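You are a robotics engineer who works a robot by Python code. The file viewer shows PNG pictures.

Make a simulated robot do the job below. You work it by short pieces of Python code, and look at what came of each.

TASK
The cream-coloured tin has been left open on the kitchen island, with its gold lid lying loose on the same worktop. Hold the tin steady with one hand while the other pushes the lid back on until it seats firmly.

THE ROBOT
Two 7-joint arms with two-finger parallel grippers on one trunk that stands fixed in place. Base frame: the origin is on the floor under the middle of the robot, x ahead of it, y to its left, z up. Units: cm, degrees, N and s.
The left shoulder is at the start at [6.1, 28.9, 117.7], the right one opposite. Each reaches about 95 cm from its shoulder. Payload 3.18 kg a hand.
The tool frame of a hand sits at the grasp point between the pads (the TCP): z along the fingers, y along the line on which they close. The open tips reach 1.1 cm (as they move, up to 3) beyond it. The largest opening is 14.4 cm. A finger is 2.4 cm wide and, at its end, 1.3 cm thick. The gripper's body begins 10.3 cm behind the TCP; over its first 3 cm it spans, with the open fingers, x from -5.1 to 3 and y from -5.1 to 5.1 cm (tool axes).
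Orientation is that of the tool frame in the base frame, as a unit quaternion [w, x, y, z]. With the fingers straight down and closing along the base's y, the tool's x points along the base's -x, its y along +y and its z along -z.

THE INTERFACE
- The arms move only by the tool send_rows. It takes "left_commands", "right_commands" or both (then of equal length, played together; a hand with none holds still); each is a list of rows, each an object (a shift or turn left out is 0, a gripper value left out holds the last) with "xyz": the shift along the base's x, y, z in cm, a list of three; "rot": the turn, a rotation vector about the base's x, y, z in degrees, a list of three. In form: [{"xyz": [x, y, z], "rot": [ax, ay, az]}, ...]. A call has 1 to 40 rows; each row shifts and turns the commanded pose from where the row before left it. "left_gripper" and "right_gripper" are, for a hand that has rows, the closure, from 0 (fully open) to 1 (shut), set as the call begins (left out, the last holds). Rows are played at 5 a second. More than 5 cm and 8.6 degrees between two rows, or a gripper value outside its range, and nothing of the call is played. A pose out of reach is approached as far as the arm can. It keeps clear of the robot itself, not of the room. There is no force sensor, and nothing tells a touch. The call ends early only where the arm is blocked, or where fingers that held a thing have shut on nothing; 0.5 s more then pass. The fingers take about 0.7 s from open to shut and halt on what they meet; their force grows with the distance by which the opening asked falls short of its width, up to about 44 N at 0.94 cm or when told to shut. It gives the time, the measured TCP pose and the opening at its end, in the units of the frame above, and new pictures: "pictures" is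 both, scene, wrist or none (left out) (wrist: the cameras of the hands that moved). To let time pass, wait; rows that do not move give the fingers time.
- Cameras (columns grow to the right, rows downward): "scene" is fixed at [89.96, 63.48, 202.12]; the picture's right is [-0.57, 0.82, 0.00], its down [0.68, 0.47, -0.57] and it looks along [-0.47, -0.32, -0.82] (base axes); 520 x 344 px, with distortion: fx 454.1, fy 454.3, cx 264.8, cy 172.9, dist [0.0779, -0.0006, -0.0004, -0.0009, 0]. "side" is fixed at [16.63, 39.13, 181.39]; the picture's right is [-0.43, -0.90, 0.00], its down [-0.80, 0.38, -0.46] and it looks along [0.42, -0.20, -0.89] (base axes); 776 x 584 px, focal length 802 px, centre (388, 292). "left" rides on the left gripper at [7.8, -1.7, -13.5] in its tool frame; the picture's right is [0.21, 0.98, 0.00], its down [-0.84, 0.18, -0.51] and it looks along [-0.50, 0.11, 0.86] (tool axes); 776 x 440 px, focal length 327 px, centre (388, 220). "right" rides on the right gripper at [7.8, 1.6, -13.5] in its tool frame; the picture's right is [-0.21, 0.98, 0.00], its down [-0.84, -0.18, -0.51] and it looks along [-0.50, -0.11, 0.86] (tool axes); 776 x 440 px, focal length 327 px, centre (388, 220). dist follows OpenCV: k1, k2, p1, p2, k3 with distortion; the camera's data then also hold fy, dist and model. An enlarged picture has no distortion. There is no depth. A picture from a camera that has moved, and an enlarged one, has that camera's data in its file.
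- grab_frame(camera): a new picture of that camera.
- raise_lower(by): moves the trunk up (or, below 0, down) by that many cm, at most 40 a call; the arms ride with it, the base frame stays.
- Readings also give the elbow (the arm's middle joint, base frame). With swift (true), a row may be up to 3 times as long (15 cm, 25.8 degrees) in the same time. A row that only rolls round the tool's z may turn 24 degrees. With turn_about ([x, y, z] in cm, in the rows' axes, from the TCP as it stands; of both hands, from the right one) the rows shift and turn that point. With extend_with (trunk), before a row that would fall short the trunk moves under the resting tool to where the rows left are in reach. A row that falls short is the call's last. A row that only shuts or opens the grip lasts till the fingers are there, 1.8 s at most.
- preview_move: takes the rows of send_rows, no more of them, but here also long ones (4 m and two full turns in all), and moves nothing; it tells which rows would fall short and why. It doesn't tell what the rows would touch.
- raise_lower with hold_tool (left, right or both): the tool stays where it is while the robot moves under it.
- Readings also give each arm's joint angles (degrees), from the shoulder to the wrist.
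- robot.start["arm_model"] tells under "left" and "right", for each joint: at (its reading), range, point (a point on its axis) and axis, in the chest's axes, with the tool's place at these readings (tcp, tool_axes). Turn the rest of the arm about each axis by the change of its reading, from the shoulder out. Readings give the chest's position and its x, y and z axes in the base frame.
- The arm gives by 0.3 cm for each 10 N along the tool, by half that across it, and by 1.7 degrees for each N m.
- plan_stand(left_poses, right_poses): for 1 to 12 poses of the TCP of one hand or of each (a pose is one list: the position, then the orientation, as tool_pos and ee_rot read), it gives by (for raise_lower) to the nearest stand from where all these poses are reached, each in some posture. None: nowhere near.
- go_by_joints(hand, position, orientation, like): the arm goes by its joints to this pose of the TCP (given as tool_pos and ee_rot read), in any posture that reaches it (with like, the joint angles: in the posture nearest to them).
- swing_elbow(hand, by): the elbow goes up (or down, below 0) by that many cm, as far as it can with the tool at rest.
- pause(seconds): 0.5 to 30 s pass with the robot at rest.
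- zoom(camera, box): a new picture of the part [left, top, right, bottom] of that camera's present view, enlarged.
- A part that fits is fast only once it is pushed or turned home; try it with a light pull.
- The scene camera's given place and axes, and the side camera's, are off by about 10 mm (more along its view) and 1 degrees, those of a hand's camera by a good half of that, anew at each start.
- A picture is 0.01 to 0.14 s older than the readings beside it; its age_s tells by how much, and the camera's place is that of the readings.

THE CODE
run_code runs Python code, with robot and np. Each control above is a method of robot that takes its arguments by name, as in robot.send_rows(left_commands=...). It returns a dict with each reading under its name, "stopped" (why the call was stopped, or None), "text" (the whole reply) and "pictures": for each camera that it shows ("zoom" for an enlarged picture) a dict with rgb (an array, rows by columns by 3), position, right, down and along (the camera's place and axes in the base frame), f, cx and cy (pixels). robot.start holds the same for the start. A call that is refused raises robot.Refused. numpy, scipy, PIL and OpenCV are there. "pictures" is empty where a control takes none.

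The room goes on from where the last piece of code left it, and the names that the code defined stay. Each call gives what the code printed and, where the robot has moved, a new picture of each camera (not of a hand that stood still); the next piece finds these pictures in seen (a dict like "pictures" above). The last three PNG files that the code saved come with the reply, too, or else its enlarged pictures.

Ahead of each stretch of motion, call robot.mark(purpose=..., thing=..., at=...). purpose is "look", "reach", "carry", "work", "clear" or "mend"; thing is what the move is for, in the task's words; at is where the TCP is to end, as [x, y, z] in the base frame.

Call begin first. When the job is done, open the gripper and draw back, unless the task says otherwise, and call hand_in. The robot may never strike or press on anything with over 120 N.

Request:
begin()

```text
The code runs in /workdir/runs/start0.
t: 0.0
left_tool_pos: [41.06, 54.37, 118.1]
left_ee_rot: [0.0, 0.0, 1.0, 0.0]
left_width: 14.41
left_joint angles: [-1.1, 112.0, 26.4, 99.2, -114.2, 135.2, 148.6]
left_elbow: [9.93, 61.96, 132.34]
right_tool_pos: [34.06, 3.82, 126.13]
right_ee_rot: [-0.001, 0.0, 1.0, 0.0]
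right_width: 14.38
right_joint angles: [136.2, 4.8, -81.5, 88.4, -90.5, 125.3, -132.8]
right_elbow: [32.6, -28.65, 143.06]
trunk travel left (down, up): [-25.8, 11.1]
chest position: [4.18, 0.01, 117.74]
chest axes: [[0.9985, 0.0004, -0.0542], [-0.0004, 1.0, 0.0], [0.0542, 0.0, 0.9985]]
at 0 s; pictures: scene, right, left, side
```

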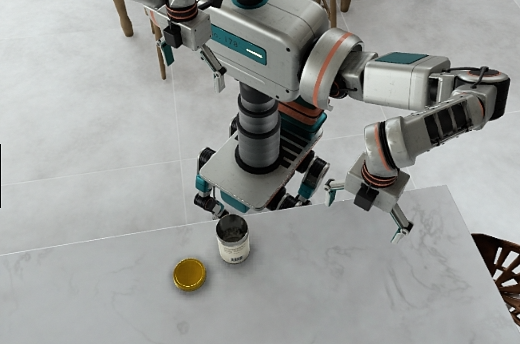

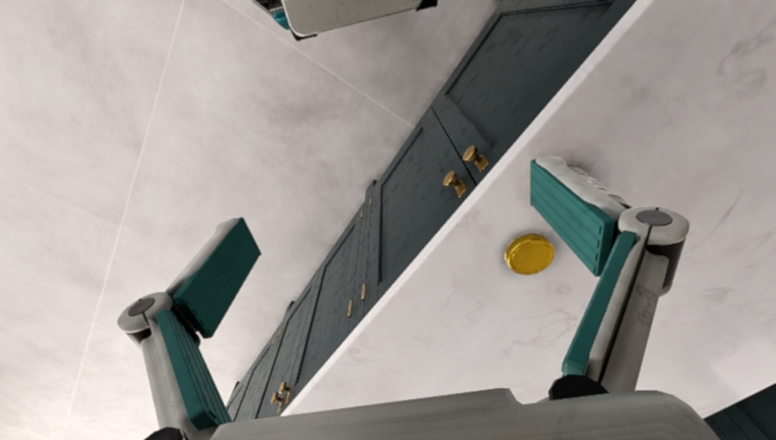

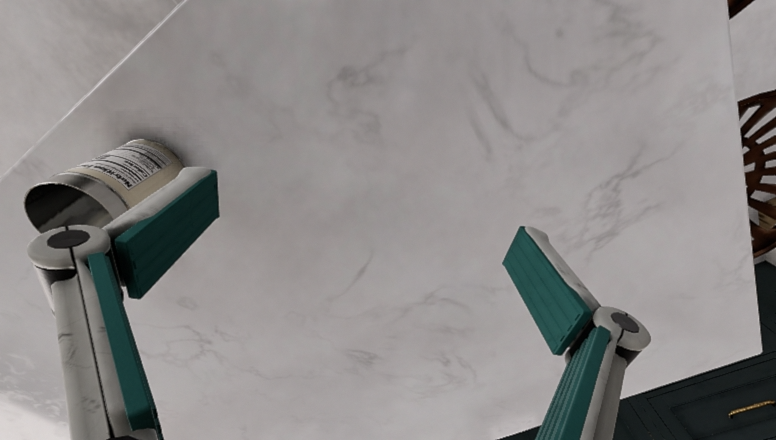

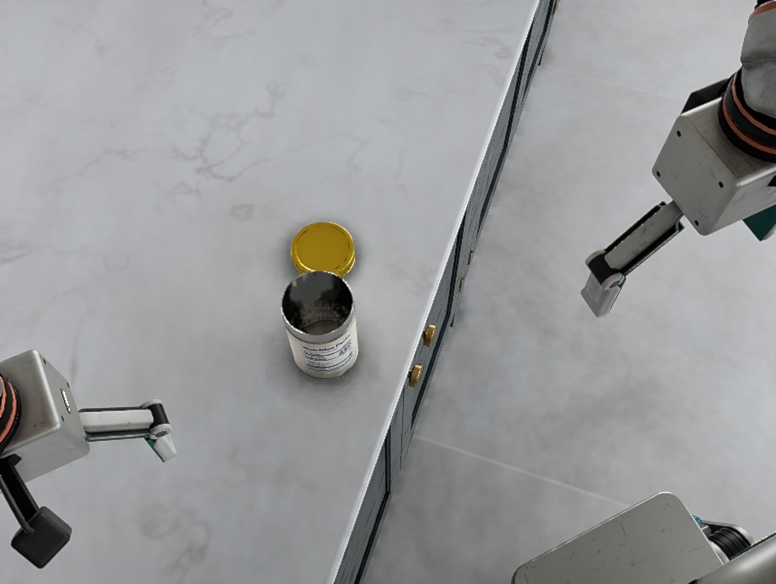

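```python
import numpy as np, cv2
from PIL import Image
print(robot.start.keys())
print(robot.start['arm_model'])
for k,p in robot.start['pictures'].items():
    print(k,{a:b for a,b in p.items() if a!='rgb'})
z1=robot.zoom(camera='side',box=[240,200,420,390])
print(z1['text'])
z2=robot.zoom(camera='scene',box=[160,200,270,305])
for z in (z1,z2):
    p=z['pictures']['zoom']; print(p['rgb'].shape,{a:b for a,b in p.items() if a!='rgb'})
```

```text
dict_keys(['stopped', 'text', 't', 'left_tool_pos', 'left_ee_rot', 'left_width', 'left_joint angles', 'left_elbow', 'right_tool_pos', 'right_ee_rot', 'right_width', 'right_joint angles', 'right_elbow', 'trunk travel left (down, up)', 'chest position', 'chest axes', 'pictures', 'arm_model'])
{'left': {'at': [-1.05, 112.02, 26.38, 99.22, -114.22, 135.16, 148.61], 'range': [[-66.0, 170.0], [-23.0, 147.0], [-147.0, 147.0], [2.0, 144.0], [-164.0, 164.0], [-164.0, 164.0], [-172.0, 172.0]], 'point': [[2.0, 21.56, 0.0], [2.0, 28.86, 0.0], [2.08, 38.98, 4.09], [5.08, 62.08, 14.88], [15.13, 61.5, 19.79], [35.47, 54.35, 27.33], [35.77, 54.35, 21.84]], 'axis': [[0.0, -1.0, 0.0], [0.9998, 0.0, -0.0184], [-0.0069, -0.9271, -0.3748], [0.429, 0.3358, -0.8385], [-0.8905, 0.3129, -0.3303], [-0.4782, 0.7389, 0.4748], [-0.0542, 0.0002, 0.9985]], 'slides': [False, False, False, False, False, False, False], 'tcp': [36.83, 54.34, 2.27], 'tool_axes': [[-0.9985, -0.001, -0.0542], [-0.001, 1.0, -0.0002], [0.0542, -0.0002, -0.9985]]}, 'right': {'at': [136.18, 4.76, -81.5, 88.38, -90.48, 125.26, -132.81], 'range': [[-66.0, 170.0], [-23.0, 147.0], [-147.0, 147.0], [2.0, 144.0], [-164.0, 164.0], [-164.0, 164.0], [-172.0, 172.0]], 'point': [[2.0, -21.56, 0.0], [2.0, -28.86, 0.0], [9.54, -29.76, 7.85], [26.96, -28.8, 26.68], [28.8, -18.57, 30.87], [28.1, 3.88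, 35.02], [28.39, 3.88, 29.53]], 'axis': [[0.0, -1.0, 0.0], [0.7216, 0.0, -0.6924], [0.69, -0.083, 0.7191], [-0.7221, -0.1473, 0.6759], [-0.0304, 0.9829, 0.1818], [-0.6084, 0.5886, -0.5324], [0.0522, 0.0004, -0.9986]], 'slides': [False, False, False, False, False, False, False], 'tcp': [29.41, 3.89, 9.95], 'tool_axes': [[-0.9986, -0.0001, -0.0522], [-0.0001, 1.0, 0.0004], [0.0522, 0.0004, -0.9986]]}}
scene {'position': array([ 89.96,  63.48, 202.12]), 'right': array([-0.5701,  0.8216,  0.    ]), 'down': array([ 0.6769,  0.4697, -0.5668]), 'along': array([-0.4656, -0.3231, -0.8239]), 'f': 454.1, 'cx': 264.8, 'cy': 172.9, 'fy': 454.3, 'dist': array([ 0.0779, -0.0006, -0.0004, -0.0009,  0.    ]), 'model': 'radial', 'age_s': 0.033}
right {'position': array([ 26.22,   5.59, 139.74]), 'right': array([2.087e-01, 9.780e-01, 6.000e-04]), 'down': array([ 0.8436, -0.1803,  0.5058]), 'along': array([ 0.4948, -0.1052, -0.8627]), 'f': 327.0, 'cx': 388.0, 'cy': 220.0, 'age_s': 0.05}
left {'position': array([ 33.31,  52.63, 131.53]), 'right': array([-0.21  ,  0.9777,  0.0015]), 'down': array([0.8427, 0.1803, 0.5073]), 'along': array([ 0.4958,  0.1079, -0.8617]), 'f': 327.0, 'cx': 388.0, 'cy': 220.0, 'age_s': 0.044}
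side {'position': array([ 16.63,  39.13, 181.39]), 'right': array([-0.432 , -0.9019,  0.    ]), 'down': array([-0.7995,  0.383 , -0.4627]), 'along': array([ 0.4173, -0.1999, -0.8865]), 'f': 802.3, 'cx': 388.0, 'cy': 292.0, 'age_s': 0.047}
3.07 times; it has an f, cx and cy of its own
(584, 776, 3) {'position': array([ 16.63,  39.13, 181.39]), 'right': array([-0.432 , -0.9019,  0.    ]), 'down': array([-0.7995,  0.383 , -0.4627]), 'along': array([ 0.4173, -0.1999, -0.8865]), 'f': 2465.9, 'cx': 566.3, 'cy': 282.8, 'age_s': 0.047}
(347, 520, 3) {'position': array([ 89.96,  63.48, 202.12]), 'right': array([-0.5701,  0.8216,  0.    ]), 'down': array([ 0.6769,  0.4697, -0.5668]), 'along': array([-0.4656, -0.3231, -0.8239]), 'f': 1510.1, 'cx': 424.6, 'cy': -89.8, 'age_s': 0.033}
at 0 s; pictures: 002_zoom.png, 003_zoom.png
```

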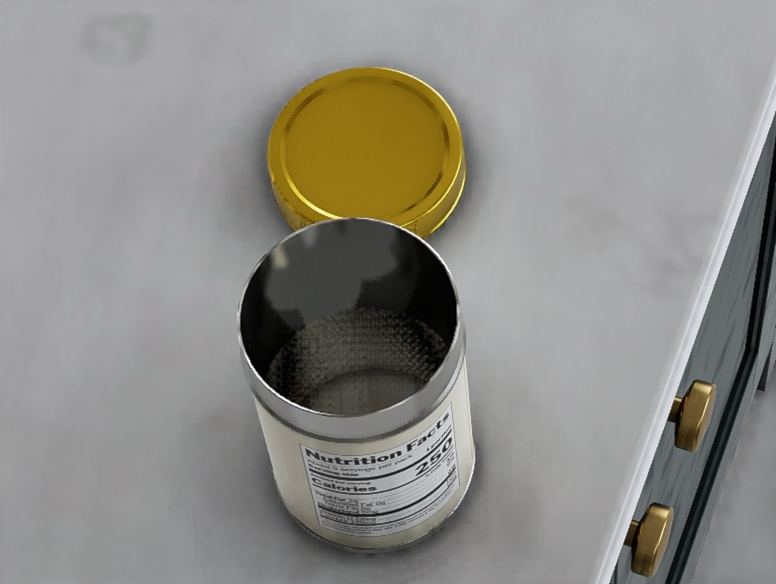

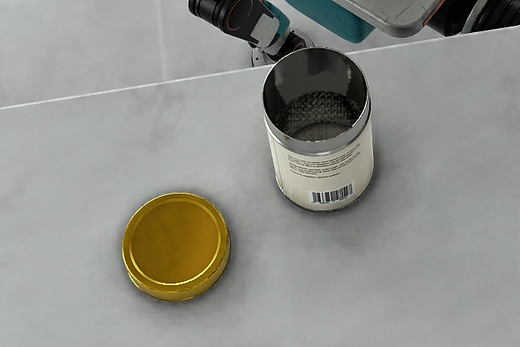

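```python
def ray(p,u,v):
    d=p['along']+p['right']*(u-p['cx'])/p['f']+p['down']*(v-p['cy'])/p.get('fy',p['f'])
    return np.array(p['position'],float),d/np.linalg.norm(d)
def proj(p,X):
    d=np.atleast_2d(X)-p['position']
    z=d@p['along']
    return np.c_[p['cx']+p['f']*(d@p['right'])/z,p['cy']+p['f']*(d@p['down'])/z]
def tri(rs):
    A=np.zeros((3,3));b=np.zeros(3)
    for o,d in rs:
        M=np.eye(3)-np.outer(d,d);A+=M;b+=M@o
    X=np.linalg.solve(A,b)
    return X,[np.linalg.norm(np.cross(X-o,d)) for o,d in rs]
def onz(p,u,v,z):
    o,d=ray(p,u,v);return o+d*(z-o[2])/d[2]
def Z(cam,box,name=None):
    p=robot.zoom(camera=cam,box=box)['pictures']['zoom']
    if name: Image.fromarray(p['rgb']).save(name)
    return p
pS=z1['pictures']['zoom'];pC=z2['pictures']['zoom']
print('lid',tri([ray(pS,365,150),ray(pC,174,239)]))
print('rim',tri([ray(pS,349,317),ray(pC,316,95)]))
pR=Z('right',[480,140,660,290],'r.png')
pL=Z('left',[10,120,230,260],'l.png')
pR2=Z('right',[490,225,570,285],'r2.png')
```

```text
lid (array([65.15500813, 24.39479793, 97.32455547]), [np.float64(0.4116032963538575), np.float64(0.41160329635385795)])
rim (array([ 53.62135782,  29.29399588, 107.26010005]), [np.float64(0.2886299590523642), np.float64(0.2886299590523548)])
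at 0 s; pictures: r.png, l.png, r2.png
```

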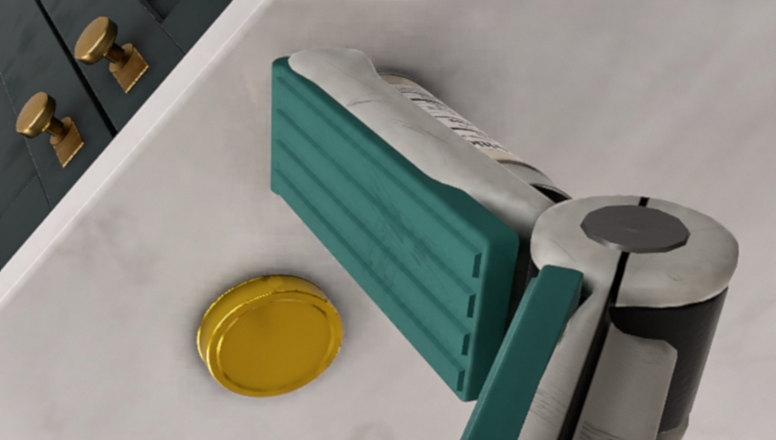

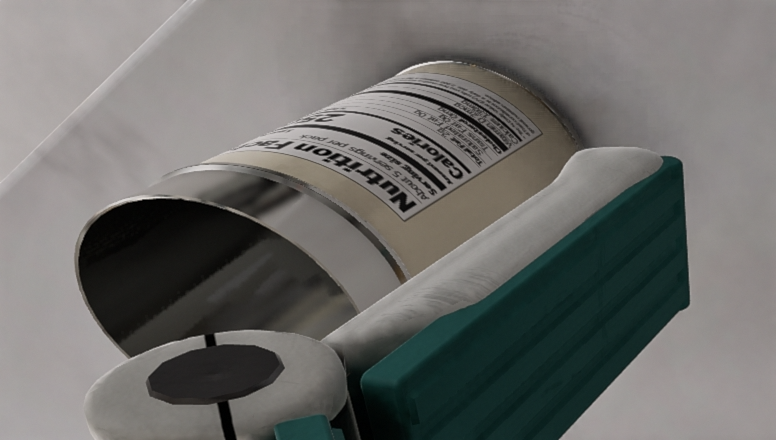

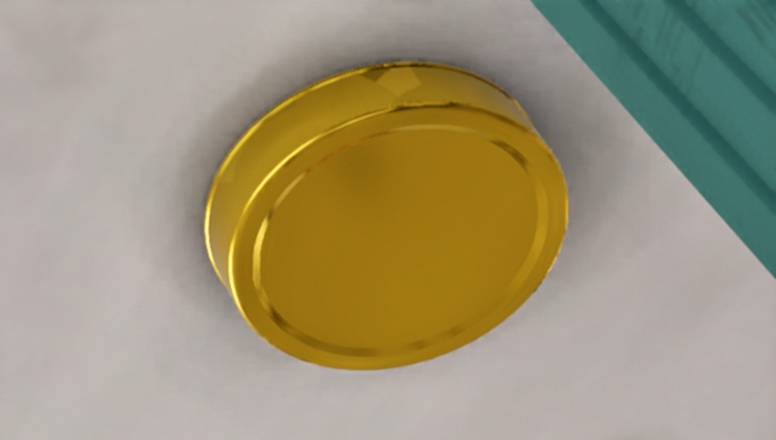

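```python
pS1=Z('side',[255,212,385,310],'s1.png')
pS2=Z('side',[240,262,400,392],'s2.png')
pC1=Z('scene',[165,207,265,297],'c1.png')
```

```text
at 0 s; pictures: s1.png, s2.png, c1.png
```

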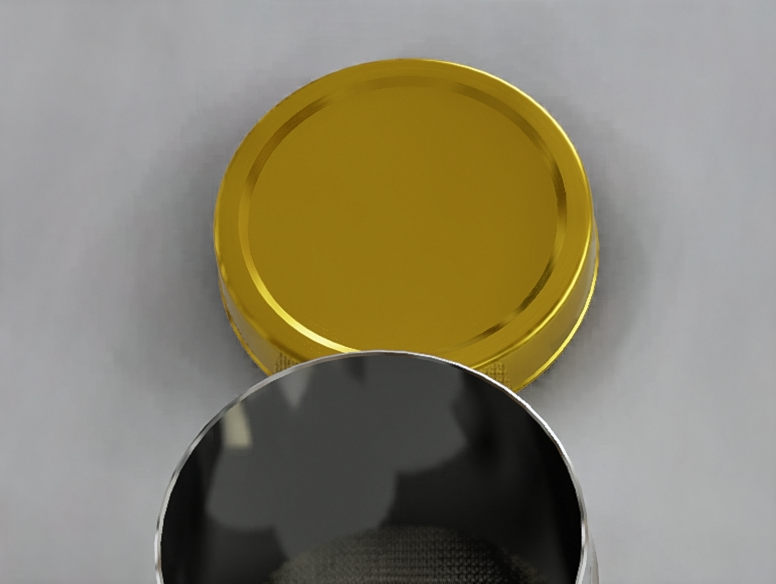

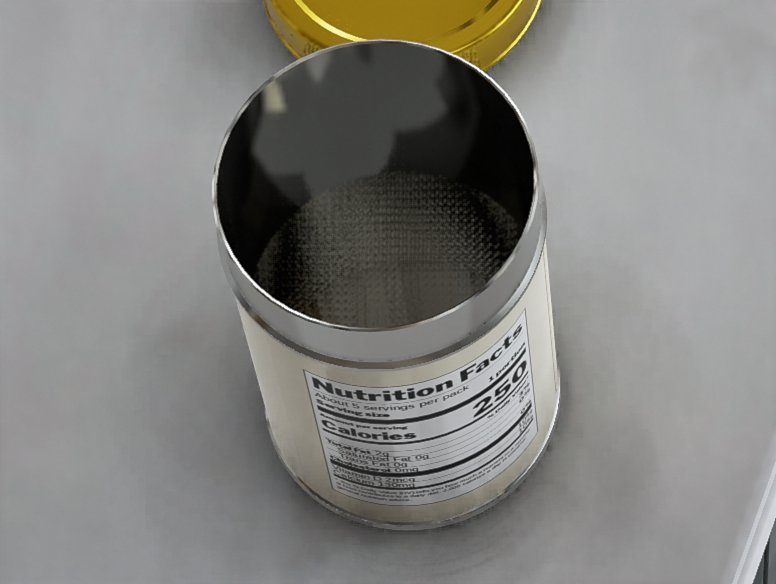

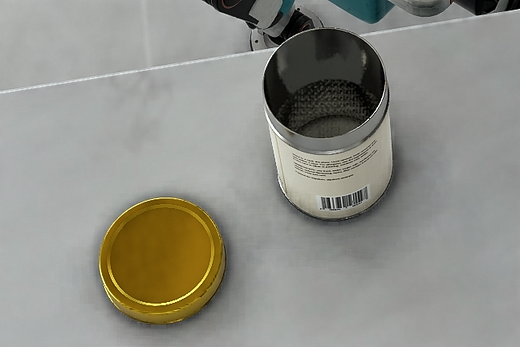

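```python
from scipy.optimize import least_squares
from scipy.spatial.transform import Rotation as Rot
def adj(p,e):
    q=dict(p);R=Rot.from_rotvec(np.radians(e[3:6])).as_matrix()
    B=np.c_[p['right'],p['down'],p['along']]
    B2=B@R
    q['position']=np.array(p['position'])+B@e[:3]
    q['right'],q['down'],q['along']=B2.T
    return q
obs=[
('right',pR2,'lt',[(231,262),(245,213),(275,169),(320,135),(370,112),(420,103),(470,106),(515,122),(550,152),(568,195),(561,245),(530,292),(480,335),(420,362),(360,370),(300,358),(255,328)]),
('right',pR2,'lb',[(205,230),(220,170),(270,112),(340,73),(410,61),(470,72),(212,270)]),
('side',pS1,'lt',[(214,235),(230,165),(280,100),(340,68),(410,58),(480,70),(540,105),(580,160),(592,215),(575,280),(530,335)]),
('side',pS1,'lb',[(598,270),(580,330),(550,368),(235,335),(262,372)]),
('scene',pC1,'lt',[(99,260),(110,227),(135,204),(168,197),(200,208),(222,240),(217,278),(195,303),(160,313),(125,301)]),
('side',pS2,'rim',[(212,195),(225,135),(265,83),(320,50),(385,40),(450,53),(505,93),(535,150),(537,200),(515,262),(460,310),(380,331),(300,318),(240,270)]),
('scene',pC1,'rim',[(263,85),(275,52),(300,33),(327,28),(355,35),(378,55),(387,88),(375,117),(350,134),(322,139),(290,130),(270,109)]),
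('left',pL,'rim',[(74,265),(82,228),(110,204),(150,195),(200,200),(250,217),(300,247),(340,283),(85,303),(110,340)]),
('side',pS2,'tb',[(275,455),(305,493),(350,520),(410,531),(470,519),(520,484),(553,435),(561,395)]),
('scene',pC1,'tb',[(283,193),(305,214),(335,221),(365,211),(387,190)]),
('left',pL,'tb',[(400,74),(430,61),(470,62),(510,78),(550,106),(578,142)]),
('side',pS2,'sh',[(232,290),(270,333),(320,360),(380,368),(440,358),(500,320),(535,275)]),
('left',pL,'sh',[(170,174),(215,163),(270,172),(320,194),(370,230),(408,273)]),
]
st=robot.start['pictures']
edge=[('right',pR,[(262,2),(135,153),(2,312)]),('left',pL,[(208,2),(2,208)]),('scene',pC1,[(2,93),(250,54),(500,14)]),('side',pS,[(770,120),(600,582)])]
cams=['side','scene','left','right']
def geo(x):
    lx,ly,zl,rl,rlb,tx,ty,zr,rr,zs,rs,zt,rt=x[:13]
    return {'lt':(lx,ly,zl,rl),'lb':(lx,ly,zt+0.1,rlb),'rim':(tx,ty,zr,rr),'sh':(tx,ty,zs,rs),'tb':(tx,ty,zt+0.1,rt)}
def res(x):
    g=geo(x);E={c:x[13+6*i:19+6*i] for i,c in enumerate(cams)}
    r=[]
    for c,p,k,pts in obs:
        q=adj(p,E[c]);cx,cy,z,rad=g[k]
        for u,v in pts:
            X=onz(q,u,v,z);r.append((np.hypot(X[0]-cx,X[1]-cy)-rad)/0.06)
    for c in cams:
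        s=1 if c in('side','scene') else .55
        r+=list(E[c]/(s*np.array([.6,.6,.9,.6,.6,.6])))
    return np.array(r)
x0=np.r_[65,24.4,97,3.8,3.9,53.6,29.3,107,3.7,105,3.8,95,3.8,np.zeros(24)]
s=least_squares(res,x0)
C=np.linalg.inv(s.jac.T@s.jac)
np.set_printoptions(precision=2,suppress=True)
print(geo(s.x.round(2)));print(np.sqrt(np.diag(C))[:13]);print(s.x[13:].reshape(4,6));print(s.cost,len(s.fun))
E={c:s.x[13+6*i:19+6*i] for i,c in enumerate(cams)}
for c,p,pts in edge:
    print(c,[onz(adj(p,E[c]),u,v,s.x[11]) for u,v in pts])
```

```text
{'lt': (np.float64(65.35), np.float64(23.45), np.float64(95.07), np.float64(3.92)), 'lb': (np.float64(65.35), np.float64(23.45), np.float64(93.53), np.float64(4.04)), 'rim': (np.float64(53.56), np.float64(28.38), np.float64(105.54), np.float64(3.8)), 'sh': (np.float64(53.56), np.float64(28.38), np.float64(103.58), np.float64(3.89)), 'tb': (np.float64(53.56), np.float64(28.38), np.float64(93.53), np.float64(3.94))}
[0.39 0.28 0.57 0.03 0.05 0.32 0.26 0.47 0.03 0.49 0.05 0.58 0.04]
[[ 0.81  0.33  0.93 -0.01  0.21  0.1 ]
 [-0.68 -0.14 -0.21 -0.3   0.19 -0.13]
 [ 0.18 -0.31  0.29  0.32  0.31  0.24]
 [ 0.3   0.37 -0.49 -0.19  0.47  0.17]]
31.28367968081454 142
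right [array([44.7 , 23.22, 93.43]), array([51.76, 16.5 , 93.43]), array([60.69,  8.06, 93.43])]
left [array([49.28, 19.57, 93.43]), array([59.61,  9.48, 93.43])]
scene [array([62.3 ,  6.32, 93.43]), array([50.18, 18.41, 93.43]), array([37.56, 30.94, 93.43])]
side [array([60.34,  7.56, 93.43]), array([45.25, 22.77, 93.43])]
at 0 s; pictures: none, as the robot has not moved
```

```python
from scipy.spatial.transform import Slerp
def q2R(q): return Rot.from_quat([q[1],q[2],q[3],q[0]])
def R2q(R):
    q=R.as_quat();return [q[3],q[0],q[1],q[2]]
Rdown=q2R([0,0,1,0])
def bez(P,t):
    P=[np.array(p,float) for p in P]
    while len(P)>1: P=[a*(1-t)+b*t for a,b in zip(P[:-1],P[1:])]
    return P[0]
def ease(t): return t*t*(3-2*t)
def mkrows(P,R0,R1,n,rot_end=1.0):
    ts=np.linspace(0,1,400);pts=np.array([bez(P,t) for t in ts])
    L=np.r_[0,np.cumsum(np.linalg.norm(np.diff(pts,axis=0),axis=1))]
    sl=Slerp([0,1],Rot.concatenate([R0,R1]))
    rows=[];pp=pts[0];Rp=R0;path=[]
    for i in range(1,n+1):
        s_=ease(i/n)
        p=bez(P,np.interp(s_*L[-1],L,ts)) if L[-1]>1e-9 else pts[0]
        R=sl(ease(min(1,i/n/rot_end)))
        rows.append({'xyz':(p-pp).tolist(),'rot':(R*Rp.inv()).as_rotvec(degrees=True).tolist()})
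        pp=p;Rp=R;path.append((p,R))
    return rows,path
cmd={'left':[np.array(robot.start['left_tool_pos']),q2R(robot.start['left_ee_rot'])],
     'right':[np.array(robot.start['right_tool_pos']),q2R(robot.start['right_ee_rot'])]}
RL=Rot.from_euler('z',20,degrees=True)*Rdown
RR=Rot.from_euler('z',48,degrees=True)*Rot.from_euler('y',-65,degrees=True)*Rdown
print(RR.as_matrix())
tin=np.array([53.56,28.38]);lid=np.array([65.35,23.45])
aR=RR.as_matrix()[:,2]
preR=np.r_[tin,99.3]-8*aR
preL=np.r_[lid,104]
rowsR,pathR=mkrows([cmd['right'][0],preR-10*aR,preR],cmd['right'][1],RR,17,0.9)
rowsL,pathL=mkrows([cmd['left'][0],[58,33,119],np.r_[lid,119],preL],cmd['left'][1],RL,17,0.8)
for rows in(rowsR,rowsL): print(max(np.linalg.norm(r['xyz']) for r in rows),max(np.linalg.norm(r['rot']) for r in rows))
for a,b in zip(pathL,pathR): print(a[0],b[0])
print(robot.preview_move(left_commands=rowsL,right_commands=rowsR)['text'])
# check fingertip model
for h in('left','right'):
    P=np.array([[sx*1.2,sy*7.2,1.1] for sy in(-1,1) for sx in(1,-1)])
    print(h,proj(st[h],cmd[h][0]+cmd[h][1].apply(P)))
pLf1=Z('left',[160,145,290,245],'a.png');pLf2=Z('left',[460,205,590,305],'b.png')
pRf1=Z('right',[190,190,320,290]);pRf2=Z('right',[480,135,610,235])
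Image.fromarray(np.vstack([pRf1['rgb'],pRf2['rgb']])).save('c.png')
```

```text
[[-0.28 -0.74  0.61]
 [-0.31  0.67  0.67]
 [-0.91  0.   -0.42]]
2.9871277241346905 7.759949337849887
4.196317048623012 2.1976134744555282
[ 41.35  54.   118.12] [ 34.18   3.99 125.86]
[ 42.19  52.94 118.16] [ 34.52   4.48 125.11]
[ 43.5   51.29 118.22] [ 35.05   5.25 123.94]
[ 45.2   49.14 118.3 ] [ 35.76   6.26 122.43]
[ 47.22  46.58 118.38] [ 36.61   7.47 120.64]
[ 49.5   43.7  118.42] [ 37.59   8.85 118.64]
[ 51.95  40.58 118.39] [ 38.68  10.35 116.52]
[ 54.51  37.33 118.22] [ 39.85  11.95 114.34]
[ 57.09  34.05 117.81] [ 41.09  13.61 112.18]
[ 59.59  30.86 117.  ] [ 42.36  15.28 110.11]
[ 61.85  27.95 115.55] [ 43.63  16.92 108.21]
[ 63.62  25.68 113.29] [ 44.88  18.48 106.52]
[ 64.67  24.33 110.53] [ 46.05  19.91 105.12]
[ 65.15  23.71 107.91] [ 47.1   21.15 104.03]
[ 65.31  23.5  105.82] [ 47.94  22.13 103.27]
[ 65.35  23.45 104.48] [ 48.5   22.76 102.83]
[ 65.35  23.45 104.  ] [ 48.71  22.99 102.68]
left hand would fall short: row 10, 11, 12, 13, 14, 15, 16 (row 10: joint 1, 7 at its end (1 is at the shoulder); short by 3.1 cm and 2.0 degrees; another posture of the arm reaches the last pose; with extend_with the robot looks for a place from which the rows are in reach)
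right hand would fall short: row 14, 15, 16, 17 (row 14: joint 5 at its end (1 is at the shoulder); short by 1.8 cm and 3.0 degrees; another posture of the arm reaches the last pose; with extend_with the robot looks for a place from which the rows are in reach)
left [[242.9  158.91]
 [243.38 203.75]
 [531.51 215.32]
 [512.79 252.53]]
right [[245.03 215.71]
 [263.48 252.51]
 [529.98 160.16]
 [529.65 204.31]]
at 0 s; pictures: scene, side, a.png, b.png, c.png
```

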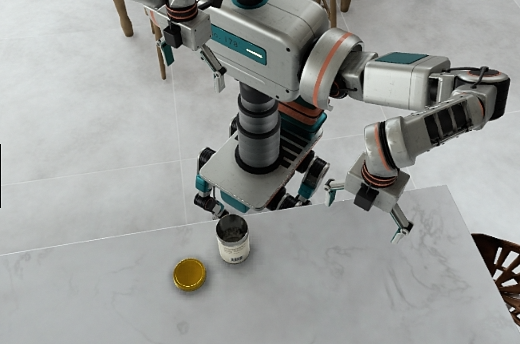

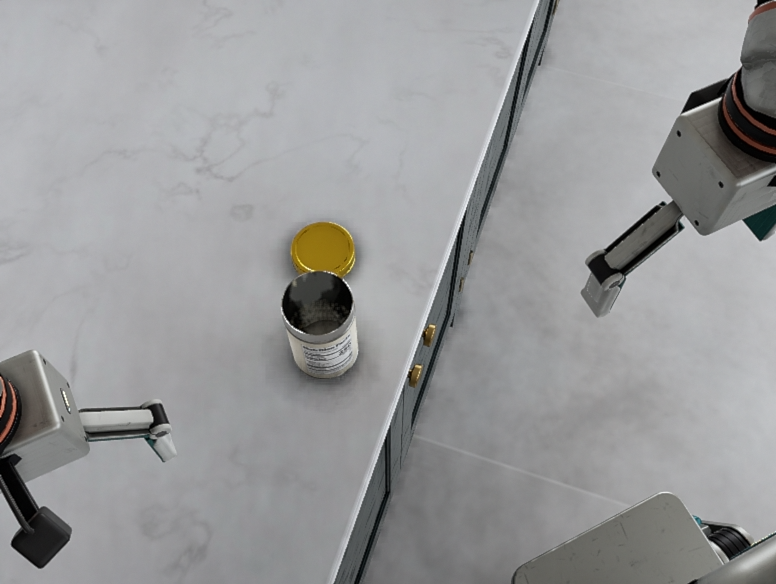

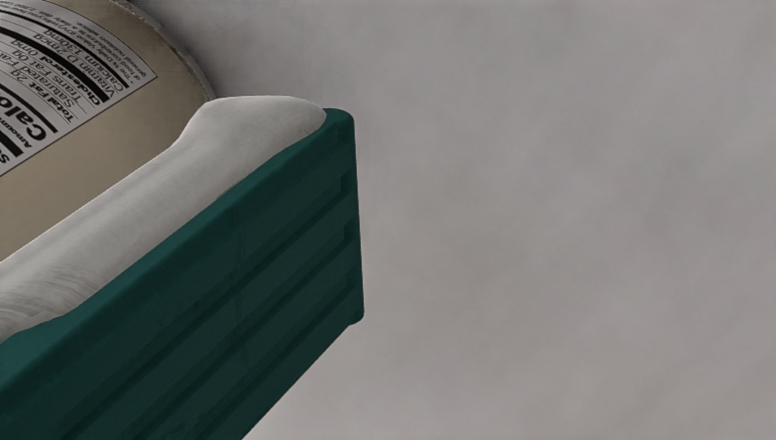

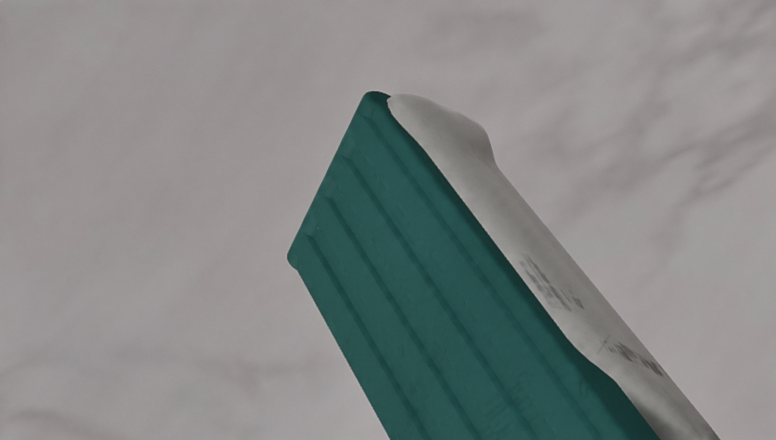

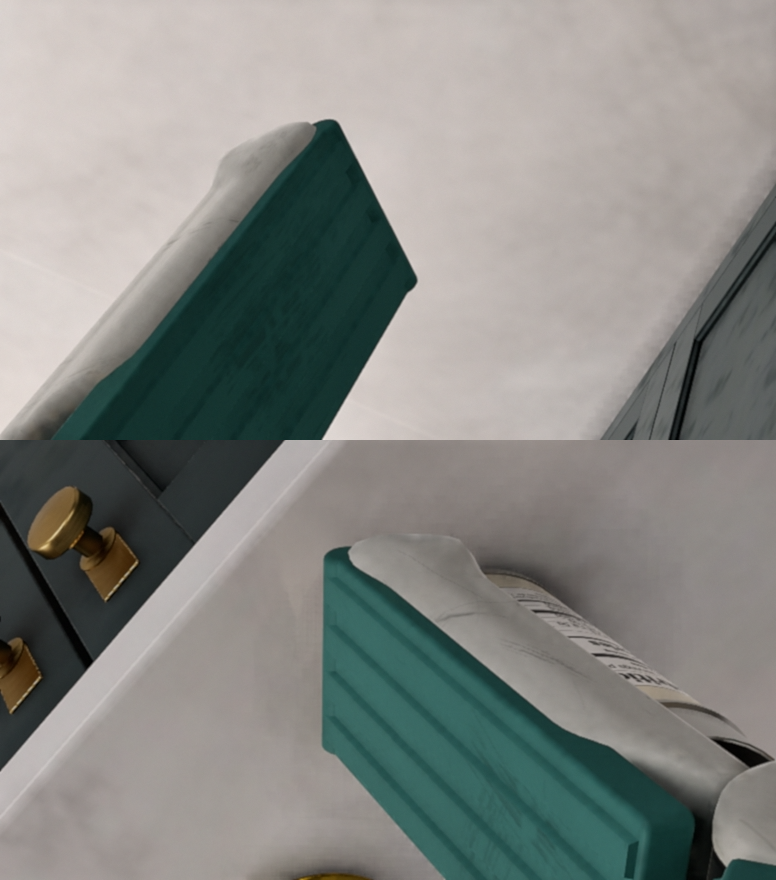

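```python
AM=robot.start['arm_model']
chP=np.array(robot.start['chest position']);chR=np.array(robot.start['chest axes']).T
def fk(h,q,chP=chP,chR=chR,full=False):
    m=AM[h];R=np.eye(3);t=np.zeros(3);pts=[];axs=[]
    for i in range(7):
        p=np.array(m['point'][i]);a=np.array(m['axis'][i]);a=a/np.linalg.norm(a)
        pts.append(chP+chR@(R@p+t));axs.append(chR@R@a)
        Ri=Rot.from_rotvec(a*np.radians(q[i]-m['at'][i])).as_matrix()
        t=R@(p-Ri@p)+t;R=R@Ri
    P=chP+chR@(R@np.array(m['tcp'])+t);Rt=chR@R@np.array(m['tool_axes']).T
    return (P,Rt,np.array(pts),np.array(axs)) if full else (P,Rt)
for h in AM: print(fk(h,AM[h]['at'],full=True))
def iks(h,P,R,n=60,seed=0):
    rg=np.array(AM[h]['range']);rs=np.random.RandomState(seed);out=[]
    for k in range(n):
        q=np.array(AM[h]['at']) if k==0 else rs.uniform(rg[:,0],rg[:,1])
        for it in range(80):
            p,Rt,pts,axs=fk(h,q,full=True)
            e=np.r_[P-p,20*Rot.from_matrix(R.as_matrix()@Rt.T).as_rotvec()]
            if np.linalg.norm(e)<0.05: out.append((q.copy(),pts[3]));break
            J=np.r_[np.cross(axs,p-pts).T,20*axs.T]
            dq=np.degrees(J.T@np.linalg.solve(J@J.T+4*np.eye(6),e))
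            dq*=min(1,20/np.abs(dq).max());q=np.clip(q+dq,rg[:,0],rg[:,1])
    return out
np.set_printoptions(precision=1,suppress=True,linewidth=160)
for h,P,R in(('left',np.r_[lid,96.5],RL),('right',np.r_[tin,99.3],RR)):
    o=iks(h,P,R,40);o.sort(key=lambda a:np.abs(a[0]-AM[h]['at']).sum())
    print(h)
    for q,e in o[:14]: print(q,e)
```

```text
(array([ 41.06,  54.36, 118.01]), array([[-1., -0.,  0.],
       [-0.,  1., -0.],
       [-0., -0., -1.]]), array([[  6.17,  21.57, 117.63],
       [  6.17,  28.87, 117.63],
       [  6.46,  38.99, 121.71],
       [ 10.03,  62.09, 132.32],
       [ 20.34,  61.52, 136.68],
       [ 41.06,  54.37, 143.11],
       [ 41.06,  54.37, 137.61]]), array([[ 0.  , -1.  ,  0.  ],
       [ 1.  ,  0.  , -0.07],
       [-0.03, -0.93, -0.37],
       [ 0.38,  0.34, -0.86],
       [-0.91,  0.31, -0.28],
       [-0.45,  0.74,  0.5 ],
       [-0.  ,  0.  ,  1.  ]]))
(array([ 34.08,   3.91, 126.08]), array([[-1., -0., -0.],
       [-0.,  1.,  0.],
       [ 0.,  0., -1.]]), array([[  6.19, -21.55, 117.63],
       [  6.19, -28.85, 117.63],
       [ 14.14, -29.75, 125.06],
       [ 32.56, -28.78, 142.92],
       [ 34.62, -18.55, 147.  ],
       [ 34.13,   3.9 , 151.18],
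       [ 34.13,   3.9 , 145.69]]), array([[ 0.  , -1.  ,  0.  ],
       [ 0.68,  0.  , -0.73],
       [ 0.73, -0.08,  0.68],
       [-0.68, -0.15,  0.71],
       [-0.02,  0.98,  0.18],
       [-0.64,  0.59, -0.5 ],
       [-0.  ,  0.  , -1.  ]]))
left
[  83.3   27.9  -66.2   74.5 -153.7  134.1 -166.9] [ 39.4  43.4 113.2]
[  83.5   27.9  -66.5   74.4 -153.3  133.8 -166.7] [ 39.4  43.4 113.3]
[  84.3   28.2  -68.    74.4 -151.2  132.4 -165.5] [ 39.4  43.5 113.7]
[  85.3   28.5  -69.7   74.4 -148.9  130.8 -164.2] [ 39.4  43.7 114.2]
[  86.4   28.9  -71.8   74.5 -146.1  128.8 -162.7] [ 39.3  43.9 114.7]
[  86.8   29.   -72.4   74.4 -145.3  128.3 -162.3] [ 39.3  43.9 114.9]
[  81.    26.8  -61.9   74.5 -160.2  138.6 -170.7] [ 39.4  42.9 112. ]
[ 113.    26.8 -118.2   74.4  -95.    92.6 -146.9] [ 38.4  42.8 127.7]
[ 121.9   20.6 -136.2   74.5  -74.8   80.3 -148. ] [ 37.8  39.7 132.4]
[  74.8   23.   -49.8   74.4  127.5 -153.8  124.1] [ 39.5  40.9 108.7]
[  75.9   23.9  -52.1   74.6  126.8 -150.4  122.1] [ 39.5  41.4 109.3]
[  79.2   25.9  -58.6   74.5  125.8 -142.2  117.1] [ 39.5  42.4 111.1]
[  86.2   28.8  -71.4   74.4  126.4 -129.3  110. ] [ 39.4  43.8 114.6]
right
[  93.3   -7.1 -102.2   94.6   37.9  -61.1  102.6] [ 41.9 -21.3 117.1]
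[ 52.7 -11.4 -66.1  94.5  30.5 -76.1  58. ] [ 33.8 -18.9  95.8]
[ 106.8  -11.5 -114.3   94.6   36.6  -54.2  119.3] [ 40.6 -18.8 124.7]
[ 43.2 -16.3 -57.8  94.5  26.7 -77.8  46.3] [ 29.5 -16.1  92.6]
[ 39.  -19.  -54.3  94.5  24.7 -78.2  40.8] [ 27.4 -14.6  91.5]
[ 35.8 -21.3 -51.6  94.5  23.1 -78.4  36.3] [ 25.6 -13.3  90.9]
[ 33.5 -23.  -49.7  94.5  21.8 -78.4  33.1] [ 24.4 -12.4  90.6]
[ 33.5 -23.  -49.7  94.5  21.8 -78.4  33.1] [ 24.4 -12.4  90.6]
[ 33.5 -23.  -49.7  94.5  21.9 -78.4  33.1] [ 24.4 -12.4  90.6]
[ 33.5 -23.  -49.7  94.5  21.9 -78.4  33.1] [ 24.4 -12.4  90.6]
[ 35.9 -21.2 -51.7  94.5 158.8  78.3 172. ] [ 25.7 -13.4  90.9]
[ 33.5 -23.  -49.7  94.5 157.5  78.4 168.7] [ 24.4 -12.4  90.6]
[ 33.5 -23.  -49.7  94.5 157.5  78.4 168.7] [ 24.4 -12.4  90.6]
at 0 s; pictures: none, as the robot has not moved
```

```python
def RRof(az,tilt,roll=0): return Rot.from_euler('z',az,degrees=True)*Rot.from_euler('y',-(90-tilt),degrees=True)*Rdown*Rot.from_euler('z',roll,degrees=True)
for tilt in (15,25,35):
  for az in (20,35,50,65,80):
    R=RRof(az,tilt);a=R.as_matrix()[:,2];g=np.r_[tin,99.3]
    rows,_=mkrows([cmd['right'][0],g-22*a,g-10*a,g],cmd['right'][1],R,24,0.85)
    print(tilt,az,robot.preview_move(right_commands=rows)['text'][:170])
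for psi in(-20,-30,-45,-60):
    R=Rot.from_euler('z',psi,degrees=True)*Rdown
    rows,_=mkrows([cmd['left'][0],[58,33,119],np.r_[lid,119],np.r_[lid,96]],cmd['left'][1],R,20,0.8)
    r2,_=mkrows([np.r_[lid,96],np.r_[lid,118],np.r_[tin,118],np.r_[tin,105]],R,R,15)
    print(psi,robot.preview_move(left_commands=rows+r2)['text'][:200])
```

```text
15 20 right hand would fall short: row 12, 13, 14, 15, 16, 17, 18, 19 (row 12: the arm would meet the robot's body; short by 2.8 cm and 6.0 degrees; no clear posture reaches th
15 35 right hand would fall short: row 14, 15, 16, 17, 18, 19, 20, 22, 23 (row 14: the arm would meet the robot's body; short by 0.9 cm and 2.0 degrees; the last pose is in rea
15 50 right hand would fall short: row 15, 16, 17, 18, 19, 20, 21 (row 15: joint 5 at its end (1 is at the shoulder); short by 1.5 cm and 3.0 degrees; another posture of the ar
15 65 right hand would fall short: row 15, 16, 17, 18, 19, 20 (row 15: joint 5 at its end (1 is at the shoulder); short by 0.7 cm and 2.0 degrees; another posture of the arm re
15 80 every row is in reach
25 20 right hand would fall short: row 12, 13, 14, 15, 16, 17, 18, 19 (row 12: the arm would meet the robot's body; short by 1.8 cm and 3.0 degrees; no clear posture reaches th
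25 35 right hand would fall short: row 16, 17, 18, 19, 20, 21, 22, 23 (row 16: the arm would meet the robot's body; short by 1.1 cm and 2.0 degrees; the last pose is in reach w
25 50 right hand would fall short: row 18, 19, 20, 21 (row 18: the arm would meet the robot's body; short by 1.9 cm and 3.0 degrees; another posture of the arm reaches the last
25 65 every row is in reach
25 80 every row is in reach
35 20 right hand would fall short: row 12, 13, 14, 15, 16, 17, 18, 19, 20, 21, 22, 23 (row 12: the arm would meet the robot's body; short by 0.9 cm and 1.0 degrees; no clear po
35 35 every row is in reach
35 50 every row is in reach
35 65 every row is in reach
35 80 right hand would fall short: row 20 (row 20: joint 7 at its end (1 is at the shoulder); short by 0.9 cm and 1.0 degrees; another posture of the arm reaches the last pose;
-20 left hand would fall short: row 13, 14, 15 (row 13: joint 1, 2 at its end (1 is at the shoulder); short by 2.0 cm and 1.0 degrees; another posture of the arm reaches the last pose; with extend_with th
-30 left hand would fall short: row 13, 14, 15 (row 13: joint 1, 2 at its end (1 is at the shoulder); short by 2.0 cm and 1.0 degrees; another posture of the arm reaches the last pose; with extend_with th
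-45 left hand would fall short: row 13, 14, 15 (row 13: joint 1, 2 at its end (1 is at the shoulder); short by 2.0 cm and 2.0 degrees; another posture of the arm reaches the last pose; with extend_with th
-60 left hand would fall short: row 13, 14, 15 (row 13: joint 1, 2 at its end (1 is at the shoulder); short by 2.0 cm and 2.0 degrees; another posture of the arm reaches the last pose; with extend_with th
at 0 s; pictures: scene, side
```

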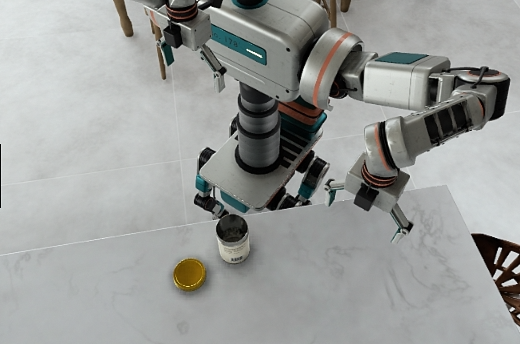

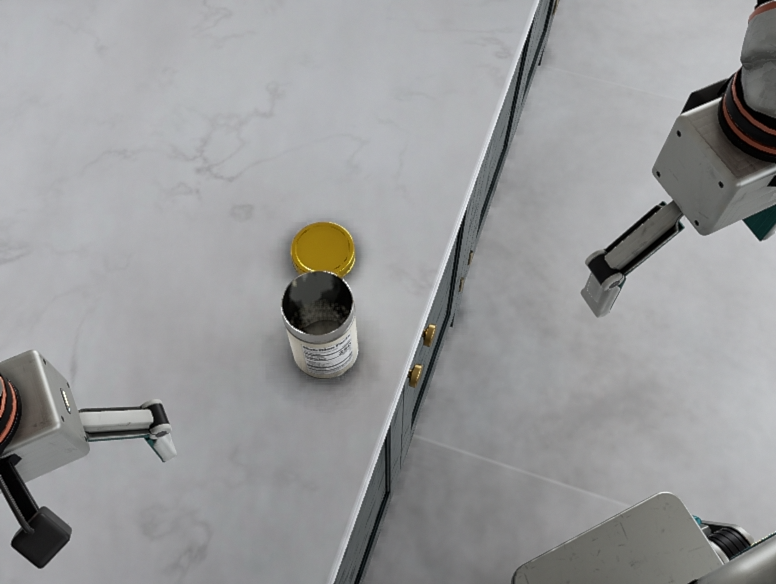

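```python
R=Rot.from_euler('z',-35,degrees=True)*Rdown
for P in ([cmd['left'][0],[60,42,108],np.r_[lid,110],np.r_[lid,96]],
          [cmd['left'][0],[50,50,100],[66,40,101],np.r_[lid,104],np.r_[lid,96]],
          [cmd['left'][0],[58,33,119],np.r_[lid,119],np.r_[lid,96]]):
  for n in (20,36):
    rows,path=mkrows(P,cmd['left'][1],R,n,0.8)
    print(n,robot.preview_move(left_commands=rows)['text'])
print(robot.plan_stand(left_poses=[list(np.r_[lid,96])+R2q(R),list(np.r_[lid,110])+R2q(R),list(np.r_[tin,106])+R2q(R)],right_poses=[list(np.r_[tin,99.3])+R2q(RRof(58,28))])['text'])
for P in (np.r_[lid,96],np.r_[lid,108],np.r_[tin,108]):
    o=iks('left',P,R,60);o=[a for a in o if a[0][5]>0 and a[0][4]<0];o.sort(key=lambda a:a[0][0])
    print(P)
    for q,e in o: print(q,e)
```

```text
20 left hand would fall short: row 15, 16, 17 (row 15: joint 1, 2 at its end (1 is at the shoulder); short by 1.5 cm and 1.0 degrees; another posture of the arm reaches the last pose; with extend_with the robot looks for a place from which the rows are in reach)
36 left hand would fall short: row 27, 28, 29, 31 (row 27: joint 1, 2 at its end (1 is at the shoulder); short by 1.6 cm and 1.0 degrees; another posture of the arm reaches the last pose; with extend_with the robot looks for a place from which the rows are in reach)
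20 left hand would fall short: row 16, 17, 18 (row 16: joint 1, 2 at its end (1 is at the shoulder); short by 1.7 cm and 0.0 degrees; another posture of the arm reaches the last pose; with extend_with the robot looks for a place from which the rows are in reach)
36 left hand would fall short: row 28, 29, 30, 31, 33 (row 28: joint 1, 2 at its end (1 is at the shoulder); short by 0.6 cm and 0.0 degrees; another posture of the arm reaches the last pose; with extend_with the robot looks for a place from which the rows are in reach)
20 left hand would fall short: row 13, 14, 15 (row 13: joint 1, 2 at its end (1 is at the shoulder); short by 2.0 cm and 1.0 degrees; another posture of the arm reaches the last pose; with extend_with the robot looks for a place from which the rows are in reach)
36 left hand would fall short: row 23, 24, 25, 26, 27 (row 23: joint 1, 2 at its end (1 is at the shoulder); short by 1.2 cm and 1.0 degrees; another posture of the arm reaches the last pose; with extend_with the robot looks for a place from which the rows are in reach)
by: -10.0
[65.3 23.4 96. ]
[  82.6   27.8  -65.9   74.6 -154.1  133.8  138.2] [ 39.4  43.3 112.8]
[ 108.7   28.4 -111.2   74.6 -102.5   97.   157.8] [ 38.6  43.6 125.5]
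[ 65.3  23.4 108. ]
[ 109.7   27.7  -93.5   68.7 -120.6  123.1  143.8] [ 38.5  43.1 127.1]
[ 53.6  28.4 108. ]
[-44.2 138.6  55.7 100.  -90.6  99.1 161.6] [ 28.7  51.  136. ]
[-33.  147.   37.5  99.9 -72.8  85.1 159.3] [ 26.8  47.1 141.6]
[-33.  147.   37.5  99.9 -72.8  85.1 159.3] [ 26.8  47.1 141.7]
[  92.2   43.8  -63.8  100.  -151.6  154.5  136.3] [ 34.4  52.1 118.6]
[ 105.3   46.7  -82.1   99.9 -127.3  132.6  151.6] [ 32.7  53.2 123.8]
at 0 s; pictures: scene, side
```

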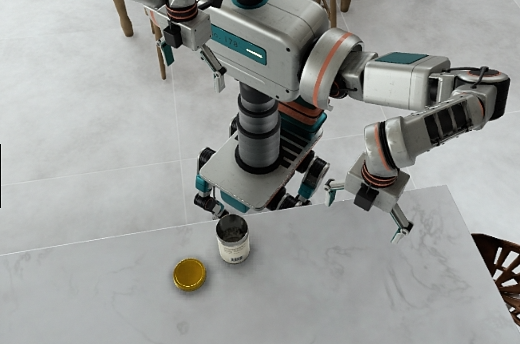

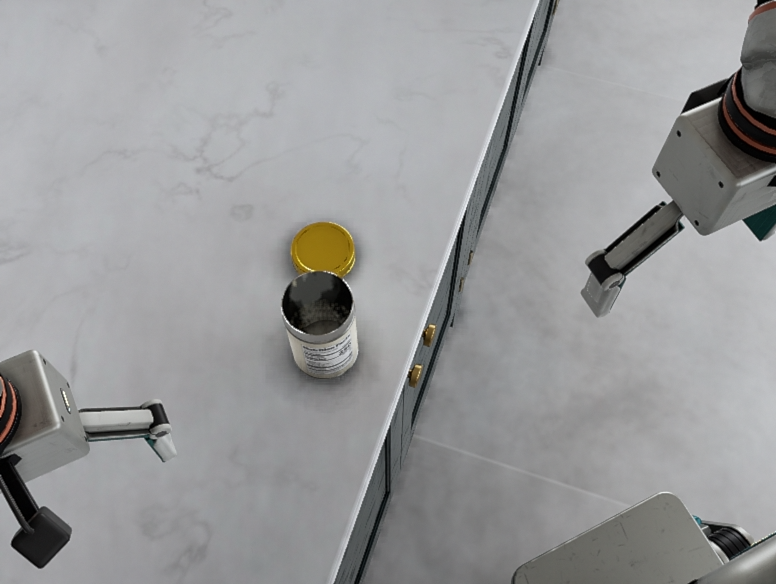

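```python
def ik1(h,P,R,q):
    rg=np.array(AM[h]['range']);q=np.array(q,float)
    for it in range(200):
        p,Rt,pts,axs=fk(h,q,full=True)
        e=np.r_[P-p,20*Rot.from_matrix(R.as_matrix()@Rt.T).as_rotvec()]
        if np.linalg.norm(e)<0.02: return q
        J=np.r_[np.cross(axs,p-pts).T,20*axs.T]
        dq=np.degrees(J.T@np.linalg.solve(J@J.T+4*np.eye(6),e))
        dq*=min(1,10/np.abs(dq).max());q=np.clip(q+dq,rg[:,0],rg[:,1])
RL=Rot.from_euler('z',-32,degrees=True)*Rdown
q0=np.array(AM['left']['at'])
for seed in ([110,28,-93,69,-120,123,144],[98,26,-72,70,-145,140,135]):
    q1=ik1('left',np.r_[lid,108],RL,seed);print(q1)
    for t in np.linspace(0,1,9):
        p,Rt,pts,_=fk('left',q0+(q1-q0)*t,full=True);print(p,Rt[:,2],pts[3])
for P in ([list(np.r_[lid,96])+R2q(RL)],[list(np.r_[lid,108])+R2q(RL)],[list(np.r_[tin,106])+R2q(RL)]):
    print(robot.plan_stand(left_poses=P)['text'])
for tilt in (20,25,30):
  for az in (52,58,64,70):
    R=RRof(az,tilt);a=R.as_matrix()[:,2];g=np.r_[tin,99.0]
    rows,_=mkrows([cmd['right'][0],g-16*a,g-8*a,g],cmd['right'][1],R,24,0.9)
    print(tilt,az,robot.plan_stand(right_poses=[list(g)+R2q(R)])['text'],robot.preview_move(right_commands=rows)['text'][:130])
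```

```text
[ 109.6   27.6  -93.4   68.4 -120.7  123.3  146.5]
[ 41.1  54.4 118. ] [ 0. -0. -1.] [ 10.   62.1 132.3]
[ 40.4  58.5 113.2] [ 0.  -0.2 -1. ] [  7.9  64.4 125.9]
[ 42.   58.7 107.3] [ 0.1 -0.4 -0.9] [  8.9  65.3 119.2]
[ 45.8  55.2 102.1] [ 0.  -0.5 -0.9] [ 12.8  64.6 113.8]
[50.7 48.7 99.1] [-0.  -0.5 -0.8] [ 18.8  62.4 110.8]
[55.5 40.8 98.5] [-0.1 -0.5 -0.8] [ 25.7  59.  110.8]
[ 59.5  33.1 100. ] [-0.1 -0.4 -0.9] [ 32.   54.4 114. ]
[ 62.6  27.  103.1] [-0.1 -0.2 -1. ] [ 36.6  49.  119.7]
[ 65.3  23.5 108. ] [ 0.  0. -1.] [ 38.5  43.  127. ]
[  99.1   26.6  -74.    68.5 -146.5  140.9  135.7]
[ 41.1  54.4 118. ] [ 0. -0. -1.] [ 10.   62.1 132.3]
[ 40.4  59.  113.7] [ 0.  -0.2 -1. ] [  8.   64.4 125.9]
[ 41.6  60.1 108. ] [ 0.1 -0.3 -1. ] [  8.9  65.3 119.2]
[ 45.   57.5 102.7] [ 0.  -0.4 -0.9] [ 12.5  64.6 113.5]
[49.8 52.1 99.3] [-0.  -0.5 -0.9] [ 18.2  62.5 109.9]
[54.9 44.7 98.3] [-0.1 -0.5 -0.9] [ 25.  59. 109.]
[59.4 36.8 99.7] [-0.1 -0.4 -0.9] [ 31.5  54.3 111.1]
[ 62.9  29.4 103. ] [-0.1 -0.2 -1. ] [ 36.8  48.7 115.7]
[ 65.3  23.5 108. ] [ 0. -0. -1.] [ 39.8  42.5 122.1]
by: -10.0
by: -10.0
by: 0.0
20 52 by: 10.0 right hand would fall short: row 17, 18, 19, 20, 21, 22 (row 17: joint 5 at its end (1 is at the shoulder); short by 1.6 cm and 3.
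20 58 by: 0.0 right hand would fall short: row 17, 18, 19, 20, 21 (row 17: joint 5 at its end (1 is at the shoulder); short by 1.4 cm and 3.0 de
20 64 by: 0.0 right hand would fall short: row 18, 19, 20 (row 18: joint 5 at its end (1 is at the shoulder); short by 1.1 cm and 2.0 degrees; a
20 70 by: 0.0 every row is in reach
25 52 by: -10.0 right hand would fall short: row 19, 20, 21, 22 (row 19: joint 5 at its end (1 is at the shoulder); short by 1.9 cm and 3.0 degree
25 58 by: 0.0 right hand would fall short: row 19, 20, 21 (row 19: joint 5 at its end (1 is at the shoulder); short by 0.8 cm and 1.0 degrees; a
25 64 by: 0.0 every row is in reach
25 70 by: 0.0 every row is in reach
30 52 by: 0.0 every row is in reach
30 58 by: 0.0 every row is in reach
30 64 by: 0.0 every row is in reach
30 70 by: 0.0 every row is in reach
at 0 s; pictures: scene, side
```

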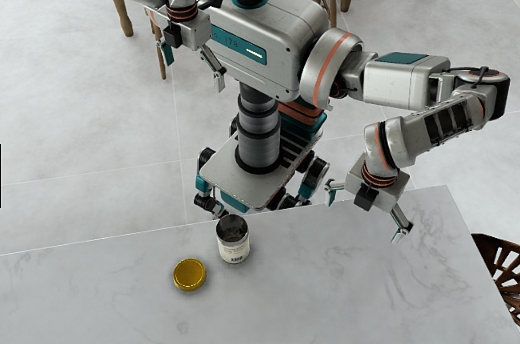

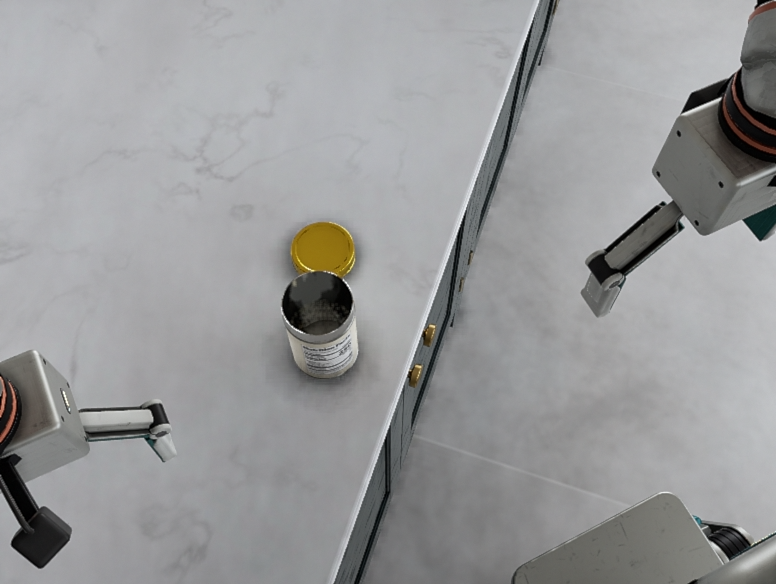

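```python
for z in (70,96,118):
    out=[]
    for x in range(54,96,3):
        r=robot.plan_stand(left_poses=[[x,28.9,z]+R2q(RL)])
        out.append((x,r.get('by')))
    print(z,out)
print(r)
```

```text
70 [(54, 0.0), (57, 0.0), (60, -10.0), (63, -10.0), (66, -10.0), (69, -20.0), (72, -20.0), (75, -20.0), (78, -20.0), (81, -20.0), (84, -20.0), (87, None), (90, None), (93, None)]
96 [(54, 0.0), (57, 0.0), (60, 0.0), (63, -10.0), (66, -10.0), (69, -20.0), (72, -20.0), (75, -20.0), (78, -20.0), (81, None), (84, None), (87, None), (90, None), (93, None)]
118 [(54, 0.0), (57, 10.0), (60, 10.0), (63, 10.0), (66, 10.0), (69, 10.0), (72, None), (75, None), (78, None), (81, None), (84, None), (87, None), (90, None), (93, None)]
{'stopped': None, 'text': 'by: None', 'by': None, 'pictures': {}}
at 0 s; pictures: scene, side
```

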